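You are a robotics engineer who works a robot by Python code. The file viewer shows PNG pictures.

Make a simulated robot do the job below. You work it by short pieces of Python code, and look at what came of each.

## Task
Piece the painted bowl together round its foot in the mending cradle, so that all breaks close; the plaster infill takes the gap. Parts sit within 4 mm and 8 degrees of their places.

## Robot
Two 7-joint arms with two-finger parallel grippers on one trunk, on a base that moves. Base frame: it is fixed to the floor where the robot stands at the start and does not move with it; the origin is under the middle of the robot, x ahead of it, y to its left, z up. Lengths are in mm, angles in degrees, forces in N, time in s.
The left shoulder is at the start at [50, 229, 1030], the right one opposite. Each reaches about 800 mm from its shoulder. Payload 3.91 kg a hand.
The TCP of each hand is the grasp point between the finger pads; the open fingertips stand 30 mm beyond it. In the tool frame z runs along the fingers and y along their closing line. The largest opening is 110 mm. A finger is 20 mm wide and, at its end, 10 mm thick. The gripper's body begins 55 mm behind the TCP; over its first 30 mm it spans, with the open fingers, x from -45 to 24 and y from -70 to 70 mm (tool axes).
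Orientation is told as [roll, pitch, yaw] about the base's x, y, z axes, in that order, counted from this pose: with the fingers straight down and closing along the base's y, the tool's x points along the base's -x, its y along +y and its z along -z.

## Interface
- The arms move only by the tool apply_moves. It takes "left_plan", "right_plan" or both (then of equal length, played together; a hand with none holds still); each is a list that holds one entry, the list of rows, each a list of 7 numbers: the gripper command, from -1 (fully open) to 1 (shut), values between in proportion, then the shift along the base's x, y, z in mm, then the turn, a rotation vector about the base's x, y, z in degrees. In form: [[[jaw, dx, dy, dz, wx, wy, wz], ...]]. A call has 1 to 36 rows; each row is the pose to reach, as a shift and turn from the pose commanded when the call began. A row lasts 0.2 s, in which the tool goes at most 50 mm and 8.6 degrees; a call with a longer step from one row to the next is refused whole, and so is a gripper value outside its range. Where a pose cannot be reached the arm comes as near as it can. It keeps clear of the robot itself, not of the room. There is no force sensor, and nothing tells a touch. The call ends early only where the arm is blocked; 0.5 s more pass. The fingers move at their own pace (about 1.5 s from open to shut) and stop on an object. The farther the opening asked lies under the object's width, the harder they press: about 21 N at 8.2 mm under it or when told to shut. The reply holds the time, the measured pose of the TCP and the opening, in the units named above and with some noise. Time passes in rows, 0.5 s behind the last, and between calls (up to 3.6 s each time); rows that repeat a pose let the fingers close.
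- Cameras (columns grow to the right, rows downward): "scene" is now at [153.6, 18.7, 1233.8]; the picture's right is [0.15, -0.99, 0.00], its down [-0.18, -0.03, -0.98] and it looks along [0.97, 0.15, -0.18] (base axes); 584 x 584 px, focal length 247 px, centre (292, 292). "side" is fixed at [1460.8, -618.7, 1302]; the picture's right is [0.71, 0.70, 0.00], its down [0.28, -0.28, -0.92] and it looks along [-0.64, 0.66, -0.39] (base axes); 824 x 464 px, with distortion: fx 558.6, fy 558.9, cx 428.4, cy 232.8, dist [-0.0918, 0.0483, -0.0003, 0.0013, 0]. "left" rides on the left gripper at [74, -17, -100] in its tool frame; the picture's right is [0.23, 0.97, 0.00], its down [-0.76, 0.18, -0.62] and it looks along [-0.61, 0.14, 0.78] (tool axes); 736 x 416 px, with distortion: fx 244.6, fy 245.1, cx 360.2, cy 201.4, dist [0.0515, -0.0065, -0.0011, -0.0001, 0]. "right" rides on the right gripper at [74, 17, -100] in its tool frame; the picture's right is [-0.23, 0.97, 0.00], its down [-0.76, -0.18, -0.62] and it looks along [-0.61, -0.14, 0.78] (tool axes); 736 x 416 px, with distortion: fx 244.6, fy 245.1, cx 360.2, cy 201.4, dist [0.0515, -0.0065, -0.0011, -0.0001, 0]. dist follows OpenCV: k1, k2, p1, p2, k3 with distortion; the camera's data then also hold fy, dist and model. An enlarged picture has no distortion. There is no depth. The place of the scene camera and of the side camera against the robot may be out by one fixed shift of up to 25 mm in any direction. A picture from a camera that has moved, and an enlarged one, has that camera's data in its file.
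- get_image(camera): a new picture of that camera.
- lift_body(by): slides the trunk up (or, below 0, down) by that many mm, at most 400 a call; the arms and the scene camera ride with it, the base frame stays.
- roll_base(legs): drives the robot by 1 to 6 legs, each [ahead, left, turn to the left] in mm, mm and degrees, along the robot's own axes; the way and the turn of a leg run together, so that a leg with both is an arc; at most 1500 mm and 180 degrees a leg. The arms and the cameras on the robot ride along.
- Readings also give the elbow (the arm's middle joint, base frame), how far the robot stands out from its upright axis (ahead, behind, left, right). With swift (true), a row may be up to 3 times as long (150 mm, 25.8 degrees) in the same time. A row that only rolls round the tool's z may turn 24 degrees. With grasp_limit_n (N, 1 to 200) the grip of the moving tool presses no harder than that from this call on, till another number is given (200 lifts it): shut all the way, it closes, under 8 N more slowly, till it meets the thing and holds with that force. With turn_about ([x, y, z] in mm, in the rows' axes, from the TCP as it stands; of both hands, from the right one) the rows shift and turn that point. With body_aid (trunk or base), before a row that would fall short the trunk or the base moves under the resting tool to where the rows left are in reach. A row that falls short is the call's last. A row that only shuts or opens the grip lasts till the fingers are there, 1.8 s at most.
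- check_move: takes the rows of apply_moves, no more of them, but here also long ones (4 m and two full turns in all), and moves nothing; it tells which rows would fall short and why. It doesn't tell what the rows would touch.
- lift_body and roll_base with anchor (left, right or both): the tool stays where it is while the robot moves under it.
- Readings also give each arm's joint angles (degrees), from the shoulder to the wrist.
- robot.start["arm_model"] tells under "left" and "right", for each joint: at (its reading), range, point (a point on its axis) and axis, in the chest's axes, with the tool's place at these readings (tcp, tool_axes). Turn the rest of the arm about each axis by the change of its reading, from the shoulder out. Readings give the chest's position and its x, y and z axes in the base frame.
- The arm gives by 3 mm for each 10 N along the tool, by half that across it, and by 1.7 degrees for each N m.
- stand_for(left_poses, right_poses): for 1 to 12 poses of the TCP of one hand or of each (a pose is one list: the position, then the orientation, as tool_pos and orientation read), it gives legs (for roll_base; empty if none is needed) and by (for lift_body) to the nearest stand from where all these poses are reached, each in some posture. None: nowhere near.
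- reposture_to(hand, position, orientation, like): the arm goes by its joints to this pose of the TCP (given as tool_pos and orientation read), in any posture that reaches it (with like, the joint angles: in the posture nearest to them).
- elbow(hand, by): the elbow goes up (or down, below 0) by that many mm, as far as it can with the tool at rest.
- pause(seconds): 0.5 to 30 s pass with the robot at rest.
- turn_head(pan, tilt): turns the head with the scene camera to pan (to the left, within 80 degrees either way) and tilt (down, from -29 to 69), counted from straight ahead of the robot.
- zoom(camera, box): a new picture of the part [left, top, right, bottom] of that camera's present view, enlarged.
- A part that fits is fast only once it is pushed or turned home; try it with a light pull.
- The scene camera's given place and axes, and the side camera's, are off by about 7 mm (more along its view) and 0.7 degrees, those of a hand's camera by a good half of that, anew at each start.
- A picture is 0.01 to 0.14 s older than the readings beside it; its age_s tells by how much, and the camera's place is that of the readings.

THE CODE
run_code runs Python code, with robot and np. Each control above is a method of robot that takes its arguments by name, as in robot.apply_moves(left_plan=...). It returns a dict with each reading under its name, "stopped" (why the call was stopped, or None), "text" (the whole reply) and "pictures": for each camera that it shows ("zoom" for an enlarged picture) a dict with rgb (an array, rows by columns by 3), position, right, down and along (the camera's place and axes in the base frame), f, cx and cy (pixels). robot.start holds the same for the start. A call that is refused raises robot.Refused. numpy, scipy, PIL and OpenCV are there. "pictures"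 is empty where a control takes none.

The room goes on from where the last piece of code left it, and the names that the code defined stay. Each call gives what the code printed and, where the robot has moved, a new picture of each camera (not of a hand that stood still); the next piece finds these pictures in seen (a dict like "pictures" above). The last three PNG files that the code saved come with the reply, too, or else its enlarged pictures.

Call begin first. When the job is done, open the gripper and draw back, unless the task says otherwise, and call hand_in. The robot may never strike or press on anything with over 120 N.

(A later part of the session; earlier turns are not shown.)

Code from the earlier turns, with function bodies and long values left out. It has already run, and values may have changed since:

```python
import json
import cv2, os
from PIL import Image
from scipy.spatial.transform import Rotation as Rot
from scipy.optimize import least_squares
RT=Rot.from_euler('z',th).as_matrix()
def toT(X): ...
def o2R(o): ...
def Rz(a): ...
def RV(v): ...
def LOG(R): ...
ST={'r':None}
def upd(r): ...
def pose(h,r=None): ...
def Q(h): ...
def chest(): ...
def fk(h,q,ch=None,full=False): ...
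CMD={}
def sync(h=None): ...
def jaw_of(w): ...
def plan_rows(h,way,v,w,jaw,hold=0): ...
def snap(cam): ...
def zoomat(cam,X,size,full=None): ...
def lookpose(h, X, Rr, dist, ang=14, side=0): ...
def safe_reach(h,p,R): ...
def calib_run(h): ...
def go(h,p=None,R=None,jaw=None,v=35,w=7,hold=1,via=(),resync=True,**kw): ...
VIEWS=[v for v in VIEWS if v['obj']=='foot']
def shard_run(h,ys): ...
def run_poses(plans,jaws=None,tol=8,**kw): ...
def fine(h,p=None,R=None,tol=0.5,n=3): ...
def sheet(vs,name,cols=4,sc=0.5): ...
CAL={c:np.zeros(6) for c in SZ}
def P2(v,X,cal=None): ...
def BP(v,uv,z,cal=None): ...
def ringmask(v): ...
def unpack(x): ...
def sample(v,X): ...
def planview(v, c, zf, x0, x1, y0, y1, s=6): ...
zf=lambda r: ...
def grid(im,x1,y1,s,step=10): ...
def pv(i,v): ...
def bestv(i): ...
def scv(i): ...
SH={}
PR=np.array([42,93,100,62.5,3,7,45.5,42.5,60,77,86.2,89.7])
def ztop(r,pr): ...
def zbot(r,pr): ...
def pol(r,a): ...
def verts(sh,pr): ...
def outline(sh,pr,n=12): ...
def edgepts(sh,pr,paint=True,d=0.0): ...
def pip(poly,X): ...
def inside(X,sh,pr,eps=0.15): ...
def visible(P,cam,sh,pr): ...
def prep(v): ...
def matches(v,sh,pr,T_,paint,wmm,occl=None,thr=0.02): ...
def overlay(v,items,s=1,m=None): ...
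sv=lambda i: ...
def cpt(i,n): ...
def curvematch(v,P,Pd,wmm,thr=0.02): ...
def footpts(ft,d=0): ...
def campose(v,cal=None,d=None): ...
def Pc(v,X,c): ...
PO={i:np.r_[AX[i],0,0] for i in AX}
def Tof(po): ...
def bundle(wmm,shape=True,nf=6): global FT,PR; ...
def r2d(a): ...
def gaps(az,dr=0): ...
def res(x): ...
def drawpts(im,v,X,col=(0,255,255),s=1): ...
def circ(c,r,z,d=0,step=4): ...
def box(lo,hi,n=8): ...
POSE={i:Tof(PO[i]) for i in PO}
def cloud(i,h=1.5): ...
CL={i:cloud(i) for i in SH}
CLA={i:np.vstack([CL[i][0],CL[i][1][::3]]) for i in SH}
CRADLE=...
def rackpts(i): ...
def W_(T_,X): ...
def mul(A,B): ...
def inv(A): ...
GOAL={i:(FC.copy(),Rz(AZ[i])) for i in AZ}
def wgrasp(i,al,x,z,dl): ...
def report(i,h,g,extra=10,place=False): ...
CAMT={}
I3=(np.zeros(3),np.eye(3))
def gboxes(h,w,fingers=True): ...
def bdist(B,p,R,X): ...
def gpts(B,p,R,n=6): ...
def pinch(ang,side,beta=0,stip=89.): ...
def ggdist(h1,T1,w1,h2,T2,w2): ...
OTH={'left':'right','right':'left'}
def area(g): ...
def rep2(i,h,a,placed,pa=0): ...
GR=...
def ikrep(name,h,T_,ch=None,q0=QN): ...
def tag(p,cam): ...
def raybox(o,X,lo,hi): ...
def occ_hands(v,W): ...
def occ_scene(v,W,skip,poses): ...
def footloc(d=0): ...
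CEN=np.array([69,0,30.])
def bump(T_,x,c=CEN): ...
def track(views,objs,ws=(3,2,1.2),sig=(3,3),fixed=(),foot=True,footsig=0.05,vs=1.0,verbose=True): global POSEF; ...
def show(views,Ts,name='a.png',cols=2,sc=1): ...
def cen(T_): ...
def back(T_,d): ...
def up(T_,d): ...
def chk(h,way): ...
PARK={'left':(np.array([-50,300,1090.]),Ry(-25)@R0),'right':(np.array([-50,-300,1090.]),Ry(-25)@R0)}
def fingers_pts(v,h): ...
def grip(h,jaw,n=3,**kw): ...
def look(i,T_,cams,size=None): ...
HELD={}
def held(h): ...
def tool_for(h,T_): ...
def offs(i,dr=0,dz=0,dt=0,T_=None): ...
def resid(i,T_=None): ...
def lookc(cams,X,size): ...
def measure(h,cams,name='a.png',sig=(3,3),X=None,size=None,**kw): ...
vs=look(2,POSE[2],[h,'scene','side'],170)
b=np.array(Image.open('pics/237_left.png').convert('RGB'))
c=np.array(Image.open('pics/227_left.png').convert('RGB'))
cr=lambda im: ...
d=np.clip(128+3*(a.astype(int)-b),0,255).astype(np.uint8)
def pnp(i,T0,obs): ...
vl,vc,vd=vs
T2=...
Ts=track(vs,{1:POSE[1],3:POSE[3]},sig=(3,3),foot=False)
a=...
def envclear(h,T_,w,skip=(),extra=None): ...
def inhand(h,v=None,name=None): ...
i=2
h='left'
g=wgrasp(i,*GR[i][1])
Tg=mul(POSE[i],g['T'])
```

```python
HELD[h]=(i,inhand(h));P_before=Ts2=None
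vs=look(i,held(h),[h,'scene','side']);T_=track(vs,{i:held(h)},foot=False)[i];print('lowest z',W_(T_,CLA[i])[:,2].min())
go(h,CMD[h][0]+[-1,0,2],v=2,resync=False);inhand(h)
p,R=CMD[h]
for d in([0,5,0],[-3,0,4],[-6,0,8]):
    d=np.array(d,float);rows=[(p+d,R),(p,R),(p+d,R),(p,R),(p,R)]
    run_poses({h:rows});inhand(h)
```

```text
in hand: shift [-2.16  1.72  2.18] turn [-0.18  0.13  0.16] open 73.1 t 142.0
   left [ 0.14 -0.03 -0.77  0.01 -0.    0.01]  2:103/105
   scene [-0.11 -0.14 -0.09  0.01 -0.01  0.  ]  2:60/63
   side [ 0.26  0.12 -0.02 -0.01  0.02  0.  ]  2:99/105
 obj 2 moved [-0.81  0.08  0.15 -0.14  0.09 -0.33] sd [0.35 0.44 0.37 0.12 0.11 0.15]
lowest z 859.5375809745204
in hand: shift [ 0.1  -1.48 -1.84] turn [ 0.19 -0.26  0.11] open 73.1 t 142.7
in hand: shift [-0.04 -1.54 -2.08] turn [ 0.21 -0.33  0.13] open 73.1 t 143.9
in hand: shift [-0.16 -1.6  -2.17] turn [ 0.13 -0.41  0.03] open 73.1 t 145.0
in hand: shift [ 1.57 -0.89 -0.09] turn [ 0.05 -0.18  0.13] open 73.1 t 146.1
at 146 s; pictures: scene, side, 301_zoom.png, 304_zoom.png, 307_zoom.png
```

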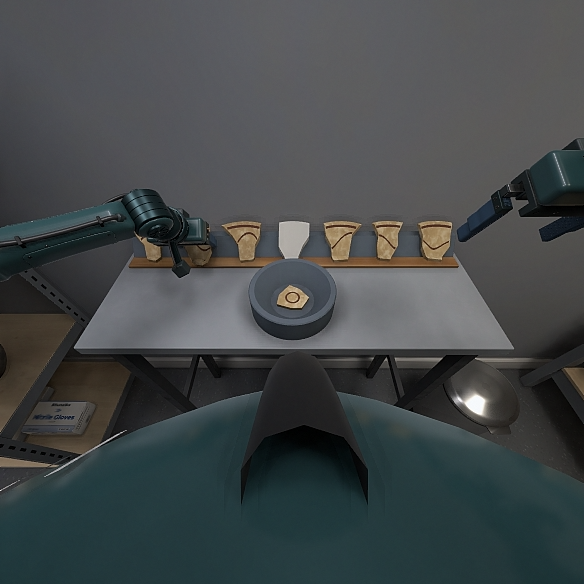

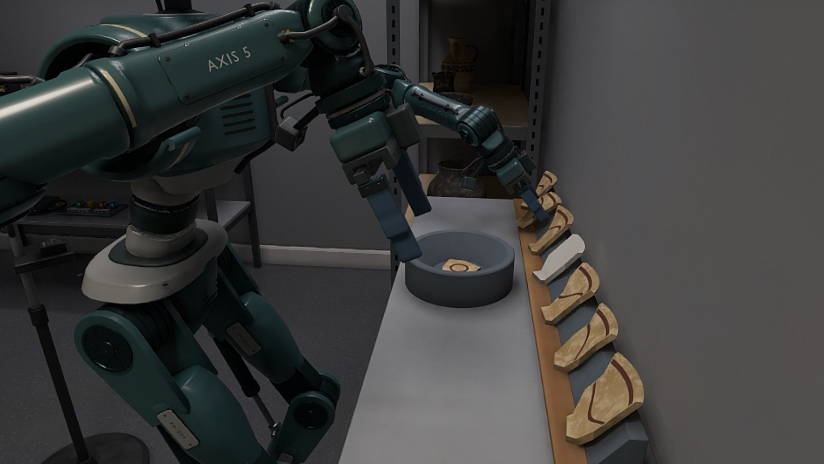

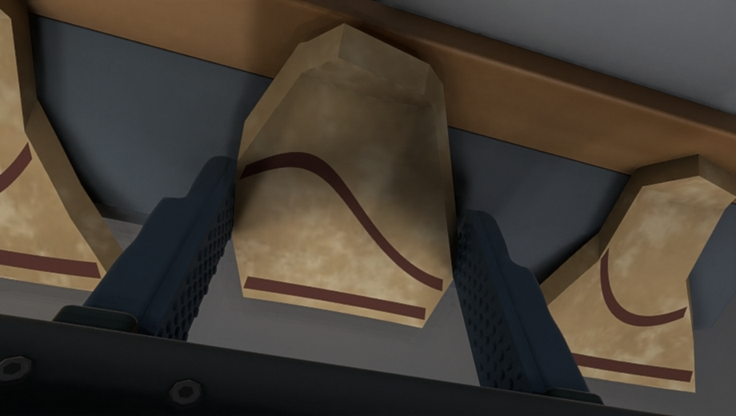

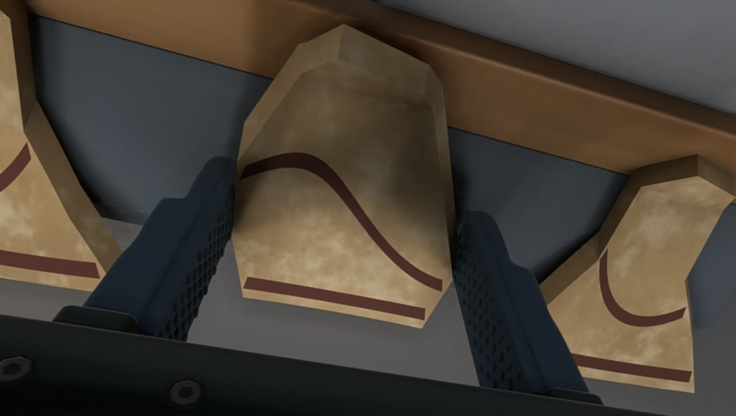

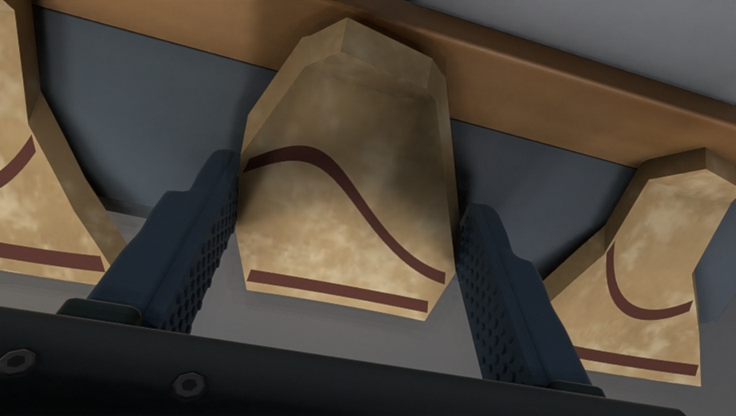

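```python
for hh in('left','right'):
    A=np.array([np.r_[(v['t']-v['hands'][hh][0])@v['hands'][hh][1],LOG(v['hands'][hh][1].T@v['R'])] for v in VIEWS if v['cam']==hh])
    print(hh,A.mean(0),A.std(0))
    print(np.array([v['d'] for v in VIEWS if v['cam']==hh]).std(0))
for k in range(5):
    r=upd(robot.pause(seconds=0.5));v=snap('left');print(pose('left')[0],v['t'],fk('left',Q('left'))[0],pose('right')[0],chest()[0],list(r['pictures']))
p,R=CMD[h]
for k in range(6):
    r=run_poses({h:[(p+[0,0,(k%2)*1.0],R)]*2});v=snap('left');print(pose('left')[0],v['t'],fk('left',Q('left'))[0],pose('right')[0],chest()[0],list(r['pictures']))
```

```text
left [ 73.29 -16.72 -99.68 -32.52 -25.81  73.75] [0.7  1.08 0.91 0.08 0.09 0.07]
[0.24 0.21 0.2  0.04 0.05 0.03]
right [  74.41   18.03 -100.33  -27.35  -34.49   98.76] [0.98 0.72 1.2  0.12 0.08 0.07]
[0.24 0.25 0.26 0.05 0.06 0.03]
[142.33 240.45 915.5 ] [ 23.06 221.15 946.8 ] [142.31 240.01 914.48] [ -50.9  -303.12 1089.2 ] [-453.88    2.48 1174.  ] []
[142.4  240.53 915.5 ] [ 23.06 221.15 946.8 ] [142.45 240.02 914.42] [ -50.9  -303.12 1089.2 ] [-453.74    2.49 1174.  ] []
[142.4  240.53 915.5 ] [ 23.12 221.23 946.8 ] [142.45 240.02 914.42] [ -50.9  -303.12 1089.2 ] [-453.74    2.49 1174.  ] []
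[142.4  240.53 915.5 ] [ 23.06 221.15 946.8 ] [142.45 240.02 914.42] [ -50.9  -303.12 1089.2 ] [-453.74    2.49 1174.  ] []
[142.4  240.53 915.5 ] [ 23.06 221.15 946.8 ] [142.45 240.02 914.42] [ -50.9  -303.12 1089.2 ] [-453.74    2.49 1174.  ] []
[142.4  240.53 915.5 ] [ 23.06 221.15 946.8 ] [142.45 240.02 914.42] [ -50.9  -303.12 1089.2 ] [-453.74    2.49 1174.  ] []
[142.54 239.76 915.4 ] [ 22.07 221.06 947.6 ] [142.77 240.31 915.27] [ -50.9  -303.12 1089.2 ] [-453.74    2.49 1174.  ] []
[141.89 240.7  913.9 ] [ 23.87 220.87 946.  ] [142.97 240.81 914.45] [ -50.9  -303.12 1089.2 ] [-453.74    2.49 1174.  ] []
[144.16 241.41 915.8 ] [ 24.69 220.45 948.1 ] [143.83 239.82 915.41] [ -50.9  -303.12 1089.2 ] [-453.8     2.42 1174.  ] []
[143.14 240.17 916.  ] [ 23.74 220.72 946.9 ] [143.77 239.77 914.71] [ -50.9  -303.12 1089.2 ] [-453.74    2.49 1174.  ] []
[143.85 238.68 915.4 ] [ 24.84 220.33 948.7 ] [143.98 239.25 916.92] [ -50.9  -303.12 1089.2 ] [-453.8     2.42 1174.  ] []
at 152 s; pictures: scene, side
```

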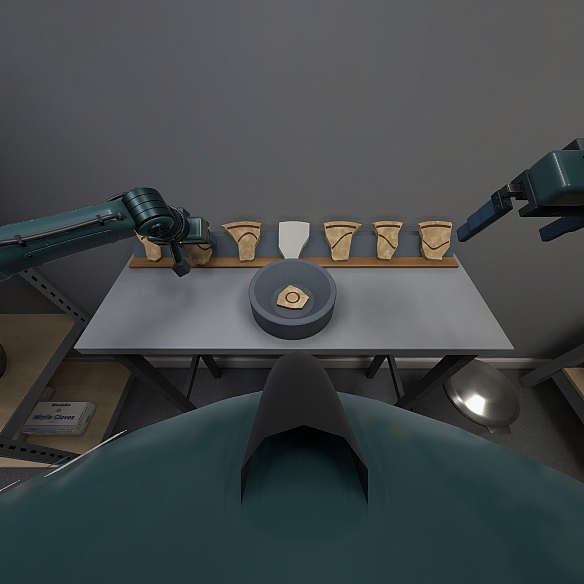

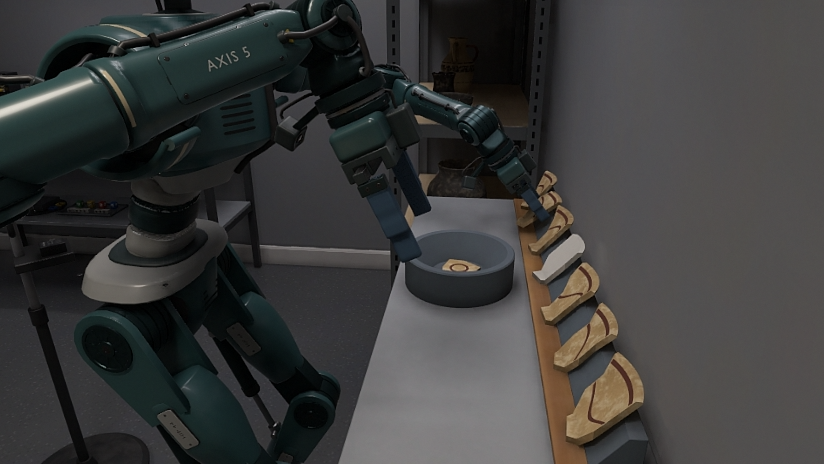

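```python
NOM={}
for hh,sg in(('left',-1),('right',1)):
    Rm=Rot.from_matrix([v['hands'][hh][1].T@v['R'] for v in VIEWS if v['cam']==hh]).mean().as_matrix()
    NOM[hh]=(np.array([73.9,17.3*sg,-100.]),Rm)
    CAMT[hh]=(NOM[hh][0]+Rm@CAL[hh][:3],Rm@RV(CAL[hh][3:]))
def orth(R): return Rot.from_matrix(R).as_matrix()
def rawpose(h,r=None):
    r=r or ST['r'];return toT(r[h+'_tool_pos']),RT.T@o2R(r[h+'_orientation'])
_PC={}
def pose(h):
    r=ST['r'];key=(tuple(r[h+'_tool_pos']),tuple(r[h+'_orientation']),tuple(r[h+'_joint angles']))
    if _PC.get(h,(None,))[0]!=key:
        p=robot.get_image(camera=h)['pictures'][h]
        _PC[h]=(key,mul((toT(p['position']),orth(RT.T@np.stack([p['right'],p['down'],p['along']],1))),inv(NOM[h])))
    return _PC[h][1]
def loadview(n,cam,hands,op):
    j=json.load(open('pics/%s.json'%n));p={k:(np.array(x) if isinstance(x,list) else x) for k,x in j.items()};p['rgb']=np.array(Image.open('pics/%s.png'%n).convert('RGB'))
    p['cam']=cam;p['t']=toT(p['position']);p['R']=RT.T@np.stack([p['right'],p['down'],p['along']],1)
    p['hands']={cam:mul((p['t'],orth(p['R'])),inv(NOM[cam])),OTH[cam]:PARK[OTH[cam]]};p['open']={cam:op,OTH[cam]:110};p['arms']={k:np.full((7,3),-5000.) for k in OTH}
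    return p
def contact(i,Tl):
    Y=W_(Tl,CL[i][1]);m=(np.abs(Y[:,0])<=10)&(Y[:,2]<=30)&(Y[:,2]>-30);Ym=Y[m];a,b=Ym[:,1].max(),Ym[:,1].min()
    return 'y %.1f %.1f '%(a,b)+' | '.join('x %.1f..%.1f z %.1f..%.1f'%(c[:,0].min(),c[:,0].max(),c[:,2].min(),c[:,2].max()) for c in(Ym[Ym[:,1]>a-.3],Ym[Ym[:,1]<b+.3]))
v=loadview('232_zoom','left',None,73.5)
T_=track([v],{2:(PO[2][:3]+[-2,0,6],np.eye(3))},foot=False,vs=.01)[2];print('failed grip',contact(2,mul(inv(v['hands']['left']),T_)))
HELD[h]=(i,inhand(h));print('now',contact(2,HELD[h][1]));inhand(h)
v1=zoomat('left',pose('left')[0]+pose('left')[1][:,2]*20,75);v2=zoomat('right',pose('right')[0]+pose('right')[1][:,2]*20,110)
sheet([drawpts(v_['rgb'].copy(),v_,fingers_pts(v_,v_['cam'])) for v_ in(v1,v2)]+[overlay(v,[(SH[2],T_)])],'a.png',1,1.4)
```

```text
left [-0.  0. -0. -0. -0. -0.]  2:126/126
 obj 2 moved [ 1.88  0.8  -1.    0.04  0.25  0.38] sd [0.2  0.06 0.14 0.19 0.33 0.31]
failed grip y 36.4 -37.3 x -0.5..9.8 z 22.5..29.3 | x -0.2..9.9 z 25.3..30.0
in hand: shift [ 1.22 -2.08 -0.96] turn [ 0.11 -0.25  0.08] open 73.1 t 152.1
now y 36.5 -37.3 x -9.4..0.7 z 15.6..23.2 | x -9.2..10.0 z 17.2..25.1
in hand: shift [ 0.02 -0.03 -0.  ] turn [ 0.03  0.03 -0.01] open 73.1 t 152.1
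at 152 s; pictures: a.png
```

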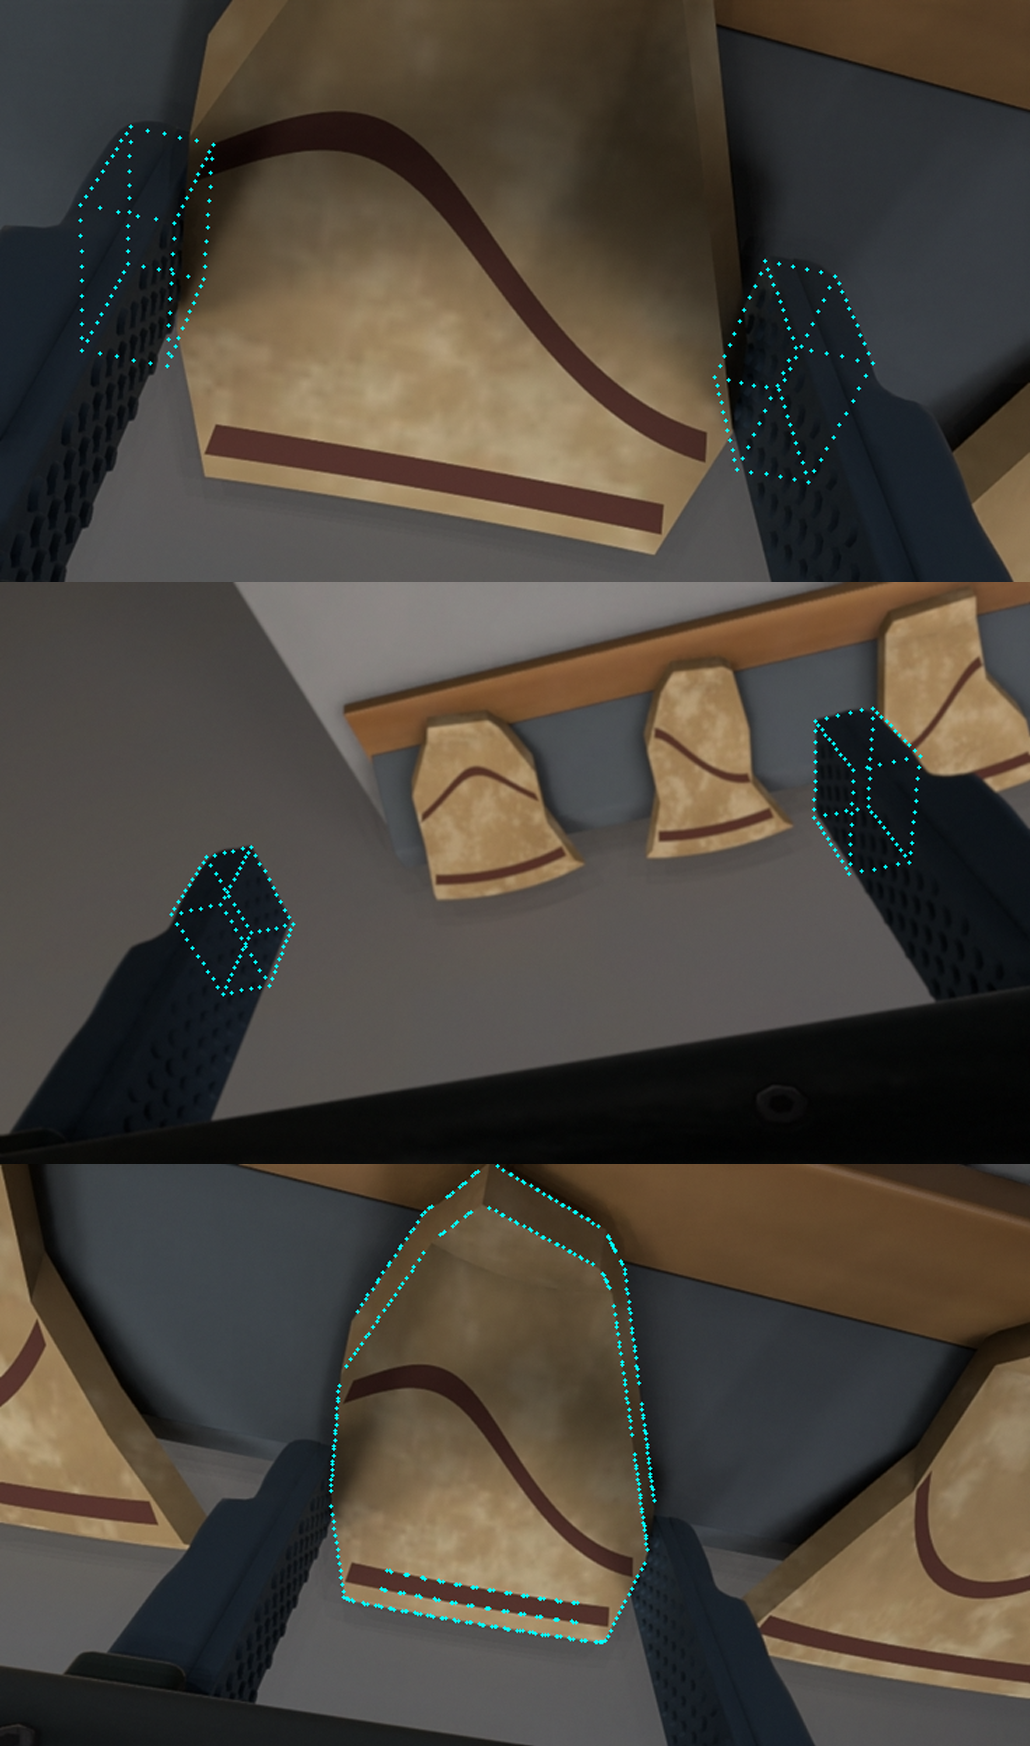

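```python
def fine(h,p=None,R=None,tol=0.6,n=3):
    p=CMD[h][0] if p is None else np.array(p,float);R=CMD[h][1] if R is None else R
    for i in range(n):
        a,b=pose(h)
        if np.linalg.norm(a-p)<tol and np.linalg.norm(LOG(b@R.T))<0.3: break
        go(h,p,R,v=5,w=2,hold=1)
    return pose(h)[0]-p,LOG(pose(h)[1]@R.T)
Tw=inv(HELD[h][1])
for ang,beta in[(-6,-50),(-5,-55),(-3,-55),(-3,-60)]:
    Tp=pinch(ang,-1,beta);print(ang,beta,'hands',ggdist('left',Tw,90,'right',Tp,26).round(1),envclear('right',mul(GOAL[2],Tp),20,skip=[2]),envclear('right',mul(offs(2,4,14),Tp),20,skip=[2]))
    Y=W_(inv(Tp),CLA[2]);m=(np.abs(Y[:,0])<=10)&(Y[:,2]<=30);print('   pad',Y[m].min(0),Y[m].max(0))
Tp=pinch(-5,-1,-52)
for yaw in(-20,-40,-60):
  for c in([0,60,1010],[20,0,1020]):
    Th=(np.array(c,float)-Rz(yaw)@CEN,Rz(yaw));print(yaw,c,envclear('left',mul(Th,Tw),90,skip=[2]),envclear('right',mul(Th,Tp),26,skip=[2]))
    ikrep('give','left',mul(Th,Tw));ikrep('take','right',mul(Th,Tp))
```

```text
-6 -50 hands 25.3 {'wall': 30.0, 'table': 55.1, 'cradle': 4.5, 'rack': 29.1, 's5': 12.4} {'wall': 26.0, 'table': 69.1, 'cradle': 18.0, 'rack': 36.1, 's5': 20.7}
   pad [-9.93 -3.91 -1.86] [ 9.9   5.51 29.93]
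-5 -55 hands 24.6 {'wall': 38.8, 'table': 52.7, 'cradle': 4.5, 'rack': 28.0, 's5': 12.2} {'wall': 34.9, 'table': 66.7, 'cradle': 18.1, 'rack': 34.5, 's5': 19.7}
   pad [-9.97 -3.91 -3.38] [10.    5.83 29.96]
-3 -55 hands 26.7 {'wall': 30.9, 'table': 52.7, 'cradle': 4.6, 'rack': 25.7, 's5': 9.8} {'wall': 27.0, 'table': 66.7, 'cradle': 18.1, 'rack': 32.1, 's5': 16.5}
   pad [-9.98 -3.91 -5.83] [ 9.88  6.12 29.91]
-3 -60 hands 22.2 {'wall': 43.7, 'table': 47.4, 'cradle': 4.8, 'rack': 25.7, 's5': 10.4} {'wall': 39.7, 'table': 61.4, 'cradle': 18.3, 'rack': 31.9, 's5': 17.1}
   pad [-9.99 -3.91 -6.21] [ 9.99  6.53 29.91]
-20 [0, 60, 1010] {'wall': 199.3, 'table': 151.8, 'cradle': 96.7, 'rack': 172.7, 's3': 173.8} {'wall': 144.5, 'table': 160.5, 'cradle': 107.4, 'rack': 167.1, 's4': 149.9}
give           l [ 81.  42. -87. 134.  33. -77.  76.] err 0.0 marg 10 elbow [-162.  422. 1135.] wrist [-155.  122. 1146.]
take           r [ 62.  30. -58.  97. 102. -57.   5.] err 0.0 marg 47 elbow [-156. -369. 1053.] wrist [  18. -139. 1137.]
-20 [20, 0, 1020] {'wall': 179.3, 'table': 161.8, 'cradle': 107.4, 'rack': 171.0, 's4': 165.3} {'wall': 124.5, 'table': 170.5, 'cradle': 117.9, 'rack': 162.0, 's5': 146.4}
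give           l [ 86.  29. -90. 125.  36. -79.  80.] err 0.0 marg 19 elbow [-123.  362. 1154.] wrist [-135.   62. 1156.]
take           r [ 60.  35. -52.  94. 108. -65.  -2.] err 0.0 marg 50 elbow [-171. -394. 1054.] wrist [  38. -199. 1147.]
-40 [0, 60, 1010] {'wall': 184.5, 'table': 151.8, 'cradle': 96.3, 'rack': 163.8, 's3': 162.1} {'wall': 182.0, 'table': 160.5, 'cradle': 107.9, 'rack': 179.8, 's4': 175.7}
give           l [ 75.  51. -80. 132.  46. -56.  48.] err 0.0 marg 12 elbow [-201.  461. 1124.] wrist [-125.  171. 1146.]
take           r [ 70.  39. -73. 114.  76. -39.  45.] err 0.0 marg 30 elbow [-165. -408. 1093.] wrist [ -51. -133. 1137.]
-40 [20, 0, 1020] {'wall': 164.5, 'table': 161.8, 'cradle': 106.6, 'rack': 164.2, 's4': 151.9} {'wall': 162.0, 'table': 170.5, 'cradle': 118.4, 'rack': 178.7, 's4': 164.5}
give           l [ 79.  38. -82. 124.  45. -60.  53.] err 0.0 marg 20 elbow [-152.  407. 1128.] wrist [-105.  111. 1156.]
take           r [ 68.  47. -68. 112.  91. -41.  29.] err 0.0 marg 32 elbow [-193. -441. 1096.] wrist [ -31. -193. 1147.]
-60 [0, 60, 1010] {'wall': 175.1, 'table': 151.8, 'cradle': 96.2, 'rack': 158.0, 's3': 150.7} {'wall': 206.0, 'table': 160.5, 'cradle': 107.6, 'rack': 185.3, 's4': 183.8}
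give           l [ 74.  55. -77. 123.  76. -44.   8.] err 0.0 marg 21 elbow [-216.  474. 1124.] wrist [ -79.  207. 1146.]
take           r [ 67.  36. -73. 125.  38. -53.  87.] err 0.0 marg 19 elbow [-161. -395. 1077.] wrist [-114. -104. 1137.]
-60 [20, 0, 1020] {'wall': 155.1, 'table': 161.8, 'cradle': 106.3, 'rack': 155.9, 's4': 142.5} {'wall': 186.0, 'table': 170.5, 'cradle': 119.3, 'rack': 183.1, 's4': 171.8}
give           l [ 77.  42. -78. 116.  70. -47.  16.] err 0.0 marg 28 elbow [-167.  426. 1122.] wrist [ -59.  147. 1156.]
take           r [ 70.  48. -73. 125.  50. -45.  79.] err 0.0 marg 19 elbow [-194. -444. 1103.] wrist [ -94. -164. 1147.]
at 152 s; pictures: none, as the robot has not moved
```

```python
from scipy.optimize import minimize
FINE={i:cloud(i,0.6)[0] for i in SH}
def pinch_fit(i,ang,side,beta=0,stip=89.):
    T0=pinch(ang,side,beta,stip);X=FINE[i];X=X[np.linalg.norm(X-(T0[0]+T0[1][:,2]*15),axis=1)<32]
    def mk(x):
        c=T0[0]+T0[1][:,2]*18;R=T0[1]@RV([x[0],0,x[1]]);return c-R[:,2]*18,R
    def ys(x):
        Y=W_(inv(mk(x)),X);m=(np.abs(Y[:,0])<=10)&(Y[:,2]<=30);return Y[m,1].min(),Y[m,1].max()
    s=minimize(lambda x:np.diff(ys(x))[0]+1e-3*(x@x),[0,0],method='Nelder-Mead',options=dict(initial_simplex=[[0,0],[2,0],[0,2]],xatol=.05,fatol=.003))
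    a,b=ys(s.x);p,R=mk(s.x);print('pinch turn',s.x,'width %.2f'%(b-a));return p+R[:,1]*(a+b)/2,R
def carry(h,T_,v=12,w=4,step=60,**kw):
    """slow move with the held sherd, in short calls that check the opening"""
    w0=ST['r'][h+'_opening'];sync(h);rows=plan_rows(h,[T_],v,w,None);n=max(1,int(step/v))
    for a in range(0,len(rows),n):
        run_poses({h:rows[a:a+n]},**kw)
        if abs(ST['r'][h+'_opening']-w0)>1.5: raise RuntimeError('grip changed %s'%ST['r'][h+'_opening'])
Tp=pinch_fit(2,-5,-1,-52)
Th=offs(2,-6,28)
print(envclear('left',mul(Th,Tw),92,skip=[2]),envclear('right',mul(Th,Tp),26,skip=[2]),envclear('right',back(mul(Th,Tp),45),26,skip=[2]),envclear('right',mul(GOAL[2],Tp),20,skip=[2]),ggdist('left',Tw,90,'right',Tp,26))
ikrep('give','left',mul(Th,Tw));ikrep('take','right',mul(Th,Tp));ikrep('take','right',back(mul(Th,Tp),50))
p,R=pose(h)
carry(h,(p+[-6,0,10],R),v=4);inhand(h)
carry(h,(p+[-20,0,30],R),v=6);inhand(h)
carry(h,tool_for(h,offs(2,0,20,T_=(Tof(PO[2])[0]+[-70,-20,0],np.eye(3)))),v=10);inhand(h,name='a.png')
```

```text
pinch turn [1.99 1.78] width 8.69
{'wall': 148.1, 'table': 72.5, 'cradle': 16.9, 'rack': 78.4, 's4': 83.1} {'wall': 43.7, 'table': 81.4, 'cradle': 26.2, 'rack': 55.4, 's5': 39.1} {'wall': 35.7, 'table': 104.3, 'cradle': 55.0, 'rack': 67.4, 's5': 50.4} {'wall': 37.8, 'table': 55.3, 'cradle': 4.4, 'rack': 31.3, 's5': 14.3} 26.121955760979176
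give           l [ 70.  21. -90. 110.  19. -83.  85.] err 0.0 marg 32 elbow [-124.  322. 1074.] wrist [-102.   23. 1066.]
take           r [ 59.  22. -52.  65. 109. -79. -28.] err 0.0 marg 36 elbow [-146. -327. 1033.] wrist [ 120. -190. 1063.]
take           r [ 62.  26. -51.  64. 113. -83. -29.] err 0.0 marg 32 elbow [-146. -347. 1049.] wrist [ 129. -232. 1088.]
in hand: shift [-0.05 -0.04  0.07] turn [ 0.06  0.02 -0.01] open 73.1 t 153.1
in hand: shift [-0.05 -0.03  0.  ] turn [ 0.08  0.15 -0.01] open 73.1 t 154.5
in hand: shift [-0.07 -0.06 -0.  ] turn [-0.06  0.22 -0.14] open 73.1 t 156.0
at 156 s; pictures: scene, left, side, a.png
```

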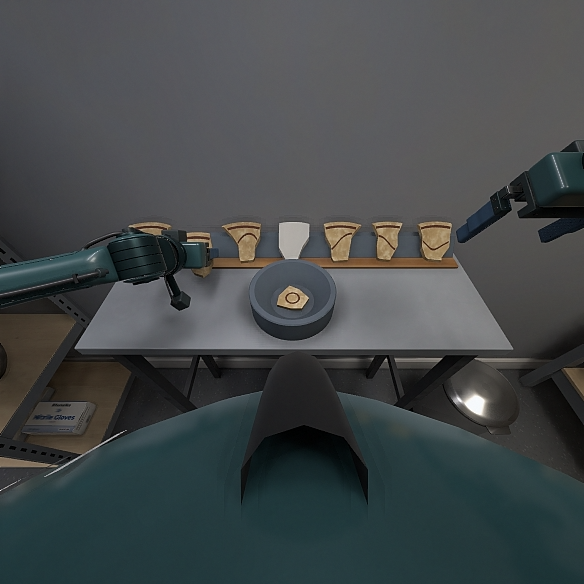

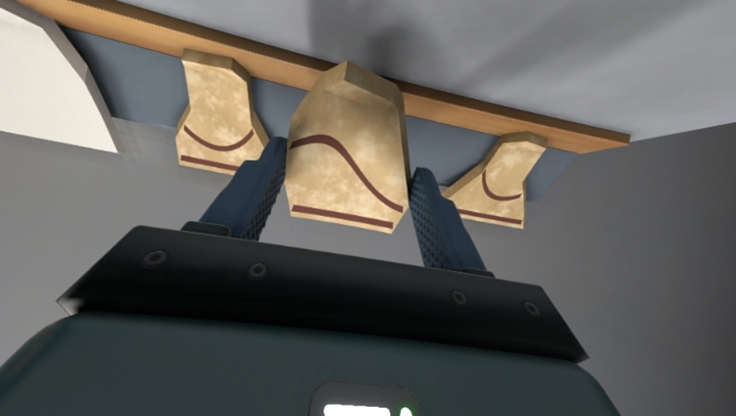

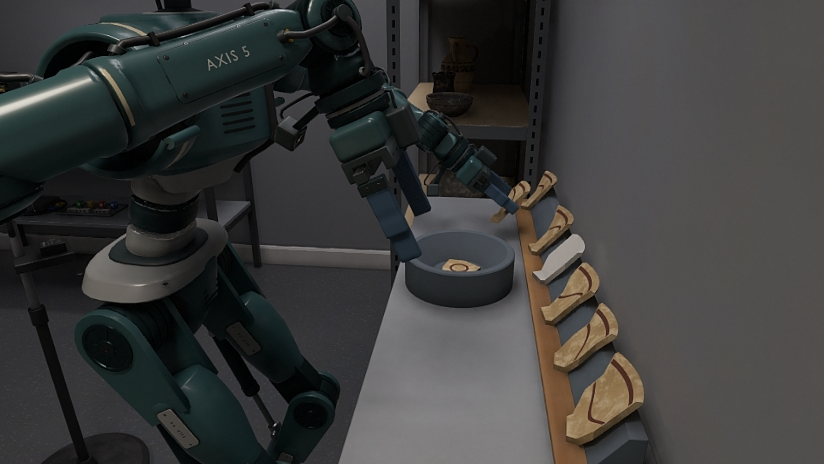

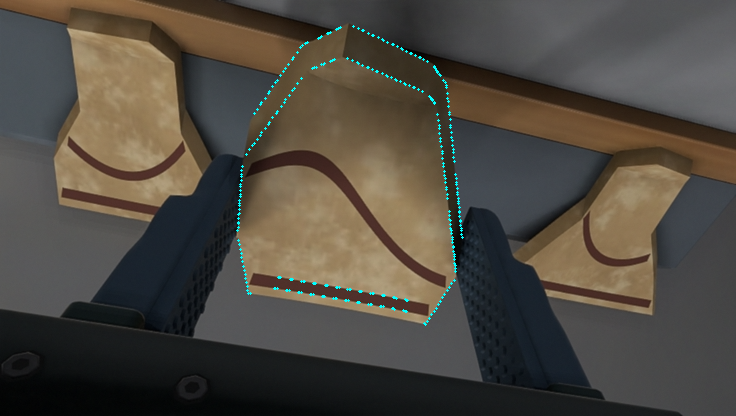

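```python
from scipy.spatial import cKDTree
RACK=np.vstack([rackpts(j)[::2] for j in range(1,8)]);_KD=cKDTree(np.vstack([RACK,CRADLE]))
def pathclear(h,way,w=None,skip=(),start=None,need=None):
    w=w or ST['r'][h+'_opening'];keep=CMD[h];CMD[h]=start or pose(h);rows=plan_rows(h,way,12,6,None);CMD[h]=keep
    B=gboxes(h,w);G=gpts(B,*I3,8);o=OTH[h];Go=gpts(gboxes(o,ST['r'][o+'_opening']),*pose(o),6);best={}
    hid=HELD[h][0] if h in HELD else None
    S_={j:W_(POSE[j],CLA[j][::3]) for j in POSE if j!=hid and j not in skip}
    def m(k,v): best[k]=min(best.get(k,1e9),float(v))
    for T_ in rows:
        Gw=W_(T_,G);m('wall',230-Gw[:,0].max());m('table',Gw[:,2].min()-849);m('fix',_KD.query(Gw)[0].min());m('hand',bdist(B,*T_,Go).min())
        for j,X in S_.items():
            if np.linalg.norm(cen(POSE[j])-T_[0])<300: m('sherd',bdist(B,*T_,X).min())
        if hid:
            X=W_(mul(T_,HELD[h][1]),CLA[hid][::4]);m('load-fix',_KD.query(X)[0].min());m('load-table',X[:,2].min()-849);kd=cKDTree(X)
            for j,Y in S_.items():
                if np.linalg.norm(cen(POSE[j])-X.mean(0))<150: m('load-sherd',kd.query(Y)[0].min())
            if not(o in HELD and HELD[o][0]==hid): m('load-hand',kd.query(Go)[0].min())
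    best={k:round(v,1) for k,v in best.items()};print('clear',h,best)
    if need is not None and min(best.values())<need: raise RuntimeError('too close')
    return best
T1=tool_for(h,up(held(h),45));T2=tool_for(h,offs(2,-6,60));T3=tool_for(h,Th)
pathclear(h,[T1,T2,T3],need=8)
carry(h,T1);carry(h,T2,v=15);carry(h,T3,v=8);HELD[h]=(i,inhand(h));POSE[i]=held(h);print(resid(i))
o='right';Tt=mul(POSE[i],Tp)
way=[up(back(Tt,110),20),back(Tt,45)];pathclear(o,way,w=110);pathclear(o,way,w=28,need=10);chk(o,way+[Tt])
grip(o,jaw_of(28),n=1)
go(o,*way[0],v=25);go(o,*way[1],v=15);print(fine(o,*way[1]),ST['r'][o+'_opening'],Q(o))
vs=look(i,POSE[i],[h,o,'scene','side']);Ts=track(vs,{i:POSE[i]});show(vs,Ts)
```

```text
clear left {'wall': 118.5, 'table': 69.3, 'fix': 16.9, 'hand': 172.5, 'sherd': 68.3, 'load-fix': 19.8, 'load-table': 40.8, 'load-sherd': 63.5, 'load-hand': 235.9}
in hand: shift [ 0.1  -0.06 -0.28] turn [-0.    0.45 -0.06] open 73.1 t 163.4
(array([-5.33,  1.46, 28.59]), array([0.05, 0.37, 0.07]))
clear right {'wall': 21.6, 'table': 78.7, 'fix': 48.8, 'hand': 12.9, 'sherd': 32.3}
clear right {'wall': 21.6, 'table': 104.0, 'fix': 55.2, 'hand': 31.8, 'sherd': 16.7}
every row is in reach
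(array([ 1.06,  0.26, -0.09]), array([ 0.26, -0.17,  0.05])) 27.7 [ 68.8  28.5 -67.9  61.5 126.9 -75.9 -35.1]
   left [ 0.24 -0.93 -0.31  0.09  0.04  0.03]  2:100/107
   right [-0.4   0.38 -0.39 -0.02 -0.06 -0.04]  2:85/88 foot:3/3
   scene [-0.03 -0.02  0.    0.   -0.   -0.  ]  foot:1/1
   side [ 0.11  0.04 -0.03 -0.    0.01 -0.  ]  2:17/17 foot:58/67
 obj 2 moved [-0.31  0.28 -0.84  0.28  0.04  0.2 ] sd [0.17 0.42 0.23 0.15 0.13 0.16]
at 171 s; pictures: scene, right, left, side, a.png
```

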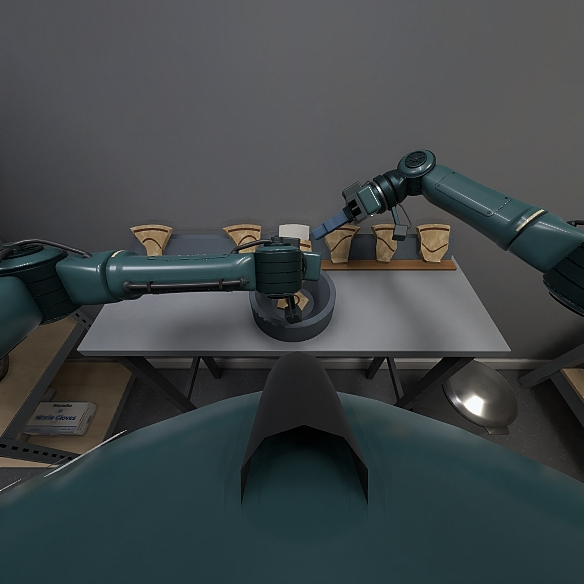

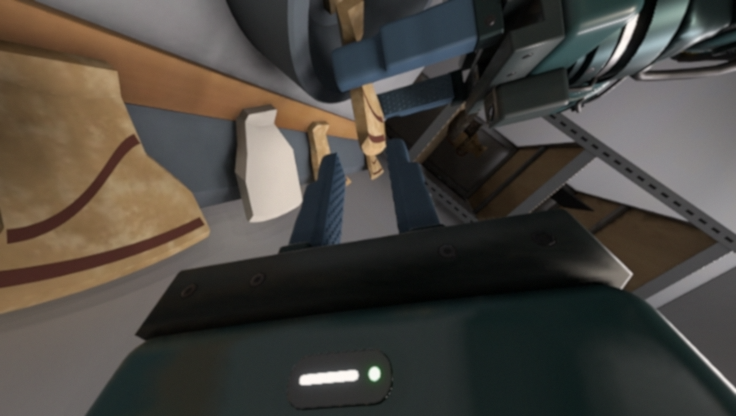

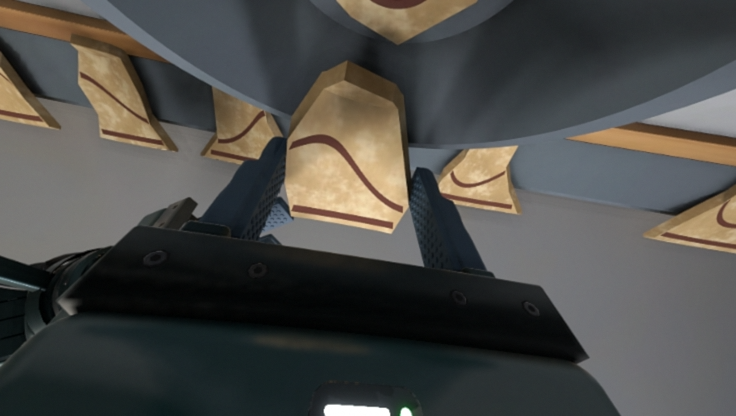

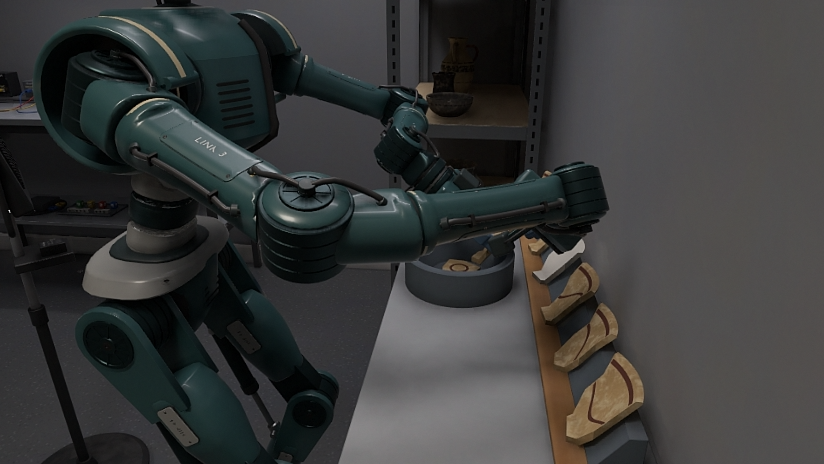

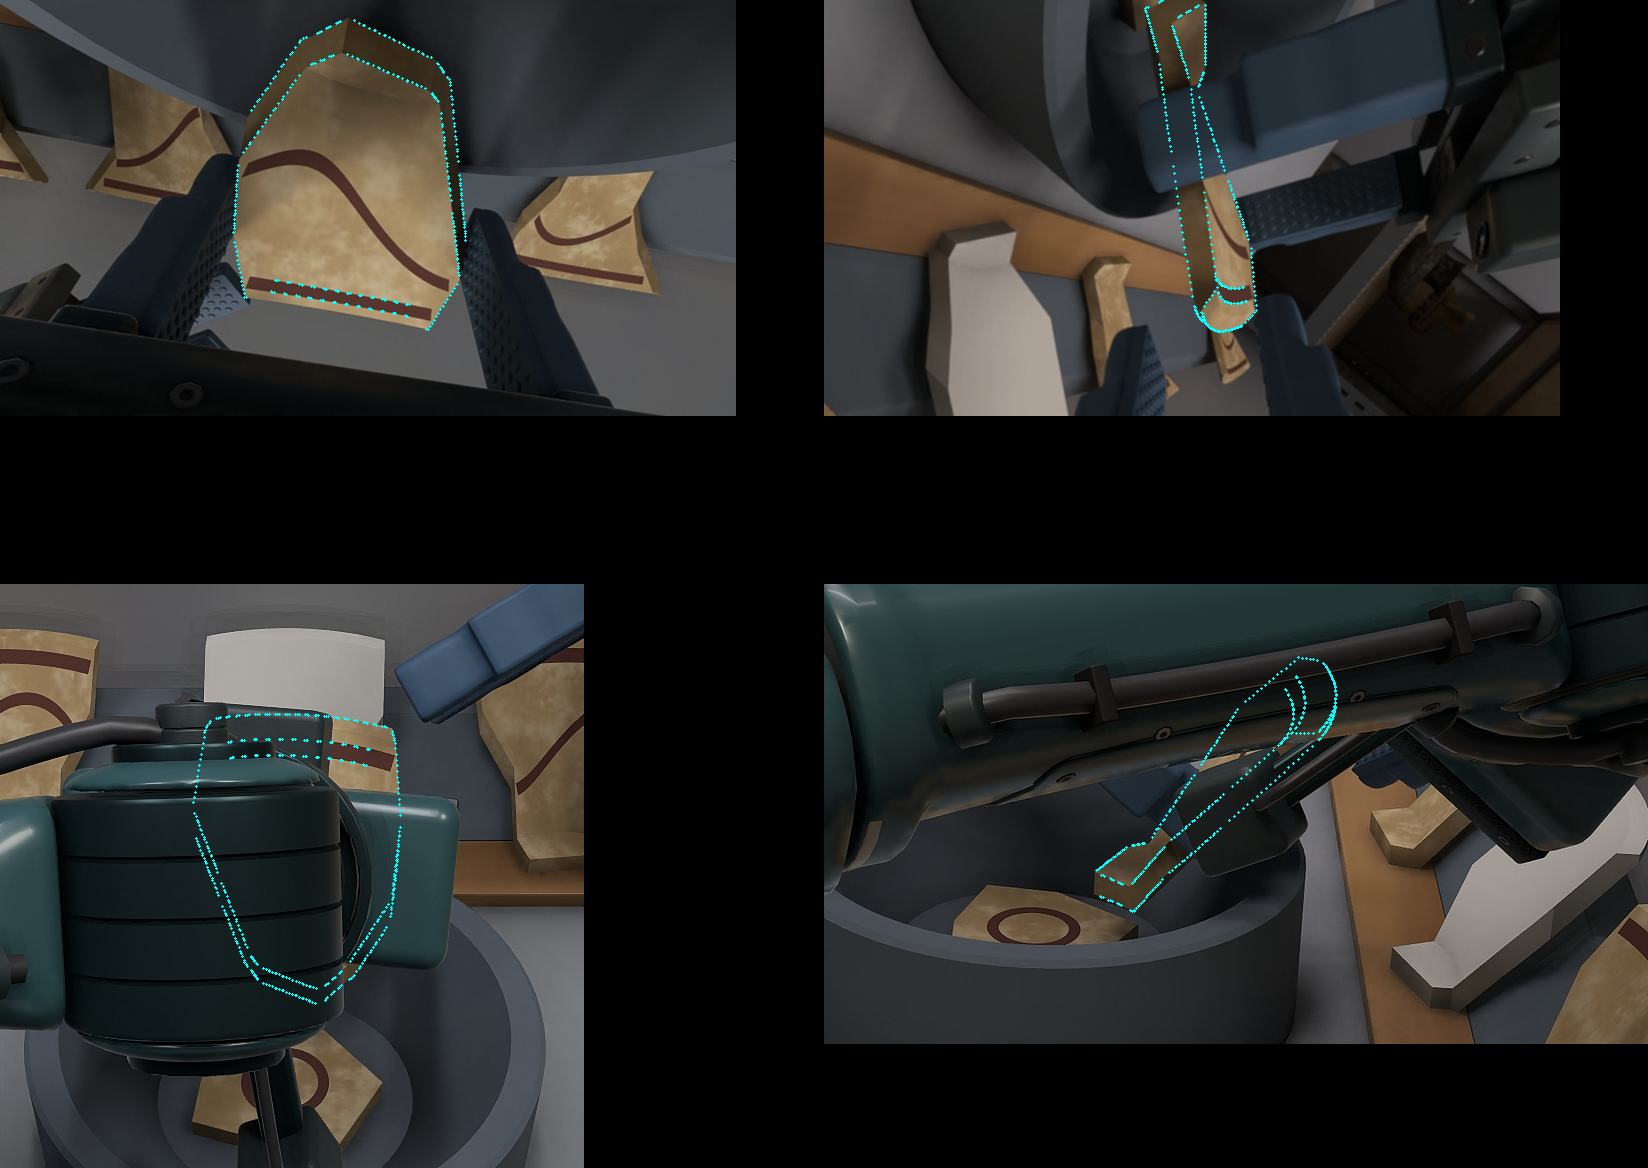

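```python
POSE[i]=Ts[i];Tt=mul(POSE[i],Tp)
pathclear(o,[Tt],need=4)
go(o,*back(Tt,12),v=6);go(o,*Tt,v=4);print(fine(o,*Tt,n=2))
def rel(o,i,name='a.png'):
    """the sherd in the frame of hand o, mainly by its own camera"""
    vs=look(i,POSE[i],[o,OTH[o]]);Ts=track(vs,{i:POSE[i]},foot=False,verbose=False);POSE[i]=Ts[i]
    v=vs[0];t,Rc=campose(v);Th_=mul((t,orth(Rc)),inv(CAMT[o]));Tl=mul(inv(Th_),Ts[i])
    Y=W_(Tl,FINE[i]);m=(np.abs(Y[:,0])<=10)&(Y[:,2]<=30);print('between pads: y %.1f..%.1f, z from %.1f'%(Y[m,1].min(),Y[m,1].max(),Y[m,2].min()),[v['d'] for v in vs])
    if name: show(vs,Ts,name)
    return Tl
Tl=rel(o,i)
```

```text
clear right {'wall': 34.7, 'table': 80.4, 'fix': 25.3, 'hand': 20.3, 'sherd': 9.3}
(array([-1.41, -0.53, -0.37]), array([ 0.11, -0.15, -0.05]))
between pads: y -3.3..5.4, z from -2.0 [array([-0.47,  1.21, -0.09, -0.11, -0.08,  0.  ]), array([ 0.52, -0.41, -1.1 ,  0.03,  0.06,  0.03])]
at 175 s; pictures: scene, right, side, a.png
```

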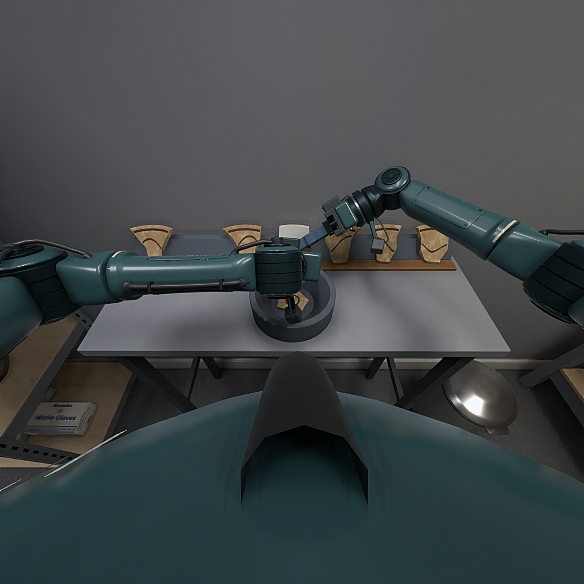

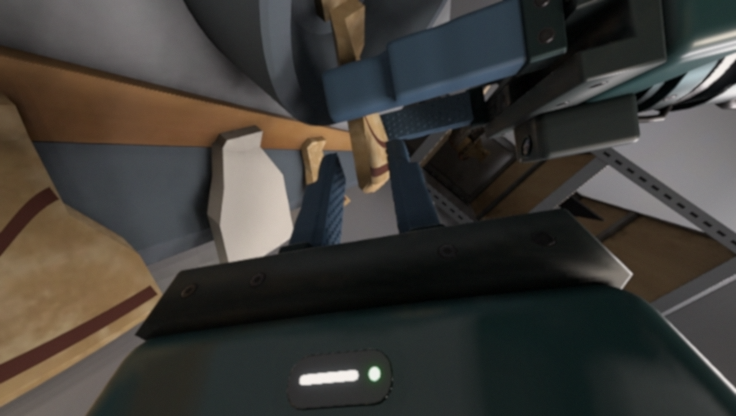

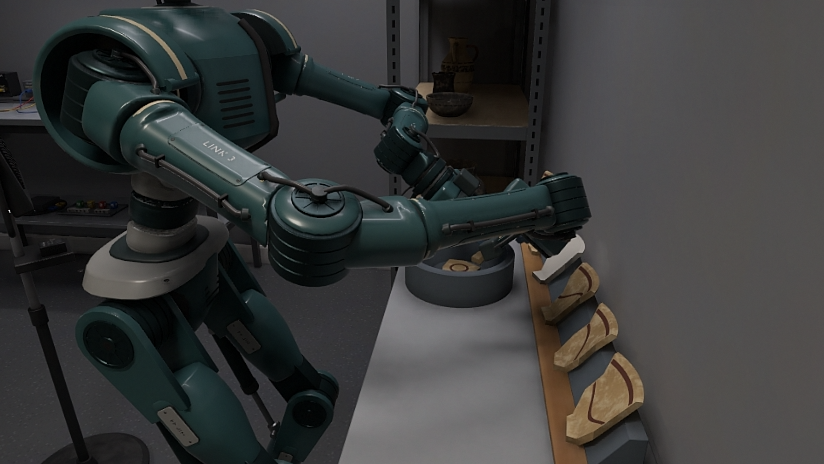

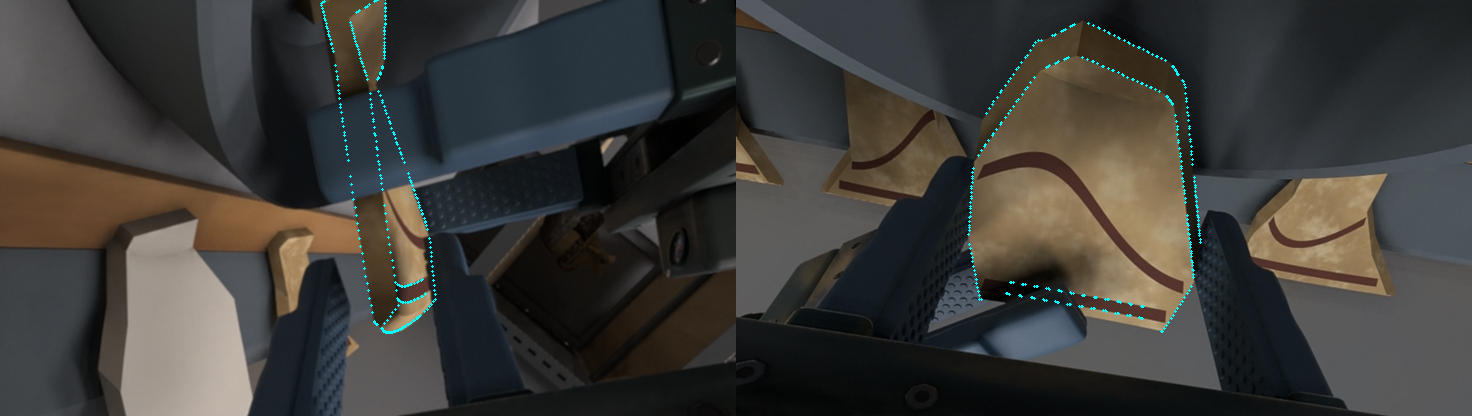

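```python
def nudge(h,d,rv=(0,0,0),about=None,v=3,hold=1,**kw):
    p,R=CMD[h];c=p if about is None else about;Rn=RV(rv)
    return go(h,c+Rn@(p-c)+np.array(d,float),Rn@R,v=v,w=1.5,hold=hold,resync=False,**kw)
nudge(o,pose(o)[1][:,1]*1.0);Tl=rel(o,i,None)
print(grip(o,1,n=4,grasp_limit_n=6));w=grip(o,1,n=4,grasp_limit_n=200);print(w,ST['r'][h+'_opening'])
Tl=rel(o,i,None)
assert 6<w<10.5
HELD[o]=(i,Tl)
print(grip(h,jaw_of(90),n=4));HELD.pop(h)
Tl=rel(o,i);HELD[o]=(i,Tl);print(ST['r'][o+'_opening'])
```

```text
between pads: y -4.9..3.8, z from -3.2 [array([ 0.02,  0.47, -0.41, -0.02, -0.02,  0.  ]), array([ 0.52, -0.29, -0.21,  0.02,  0.06,  0.03])]
8.4
8.4 73.1
between pads: y -4.5..4.5, z from -5.7 [array([-0.86,  0.05,  0.23, -0.03, -0.1 , -0.03]), array([-0.  ,  0.61, -0.64, -0.05,  0.01, -0.  ])]
90.1
between pads: y -4.2..4.8, z from -5.9 [array([-1.15, -0.21,  0.07,  0.  , -0.14, -0.02]), array([ 0.06,  1.01, -0.58, -0.11,  0.03,  0.  ])]
8.4
at 180 s; pictures: scene, right, left, side, a.png
```

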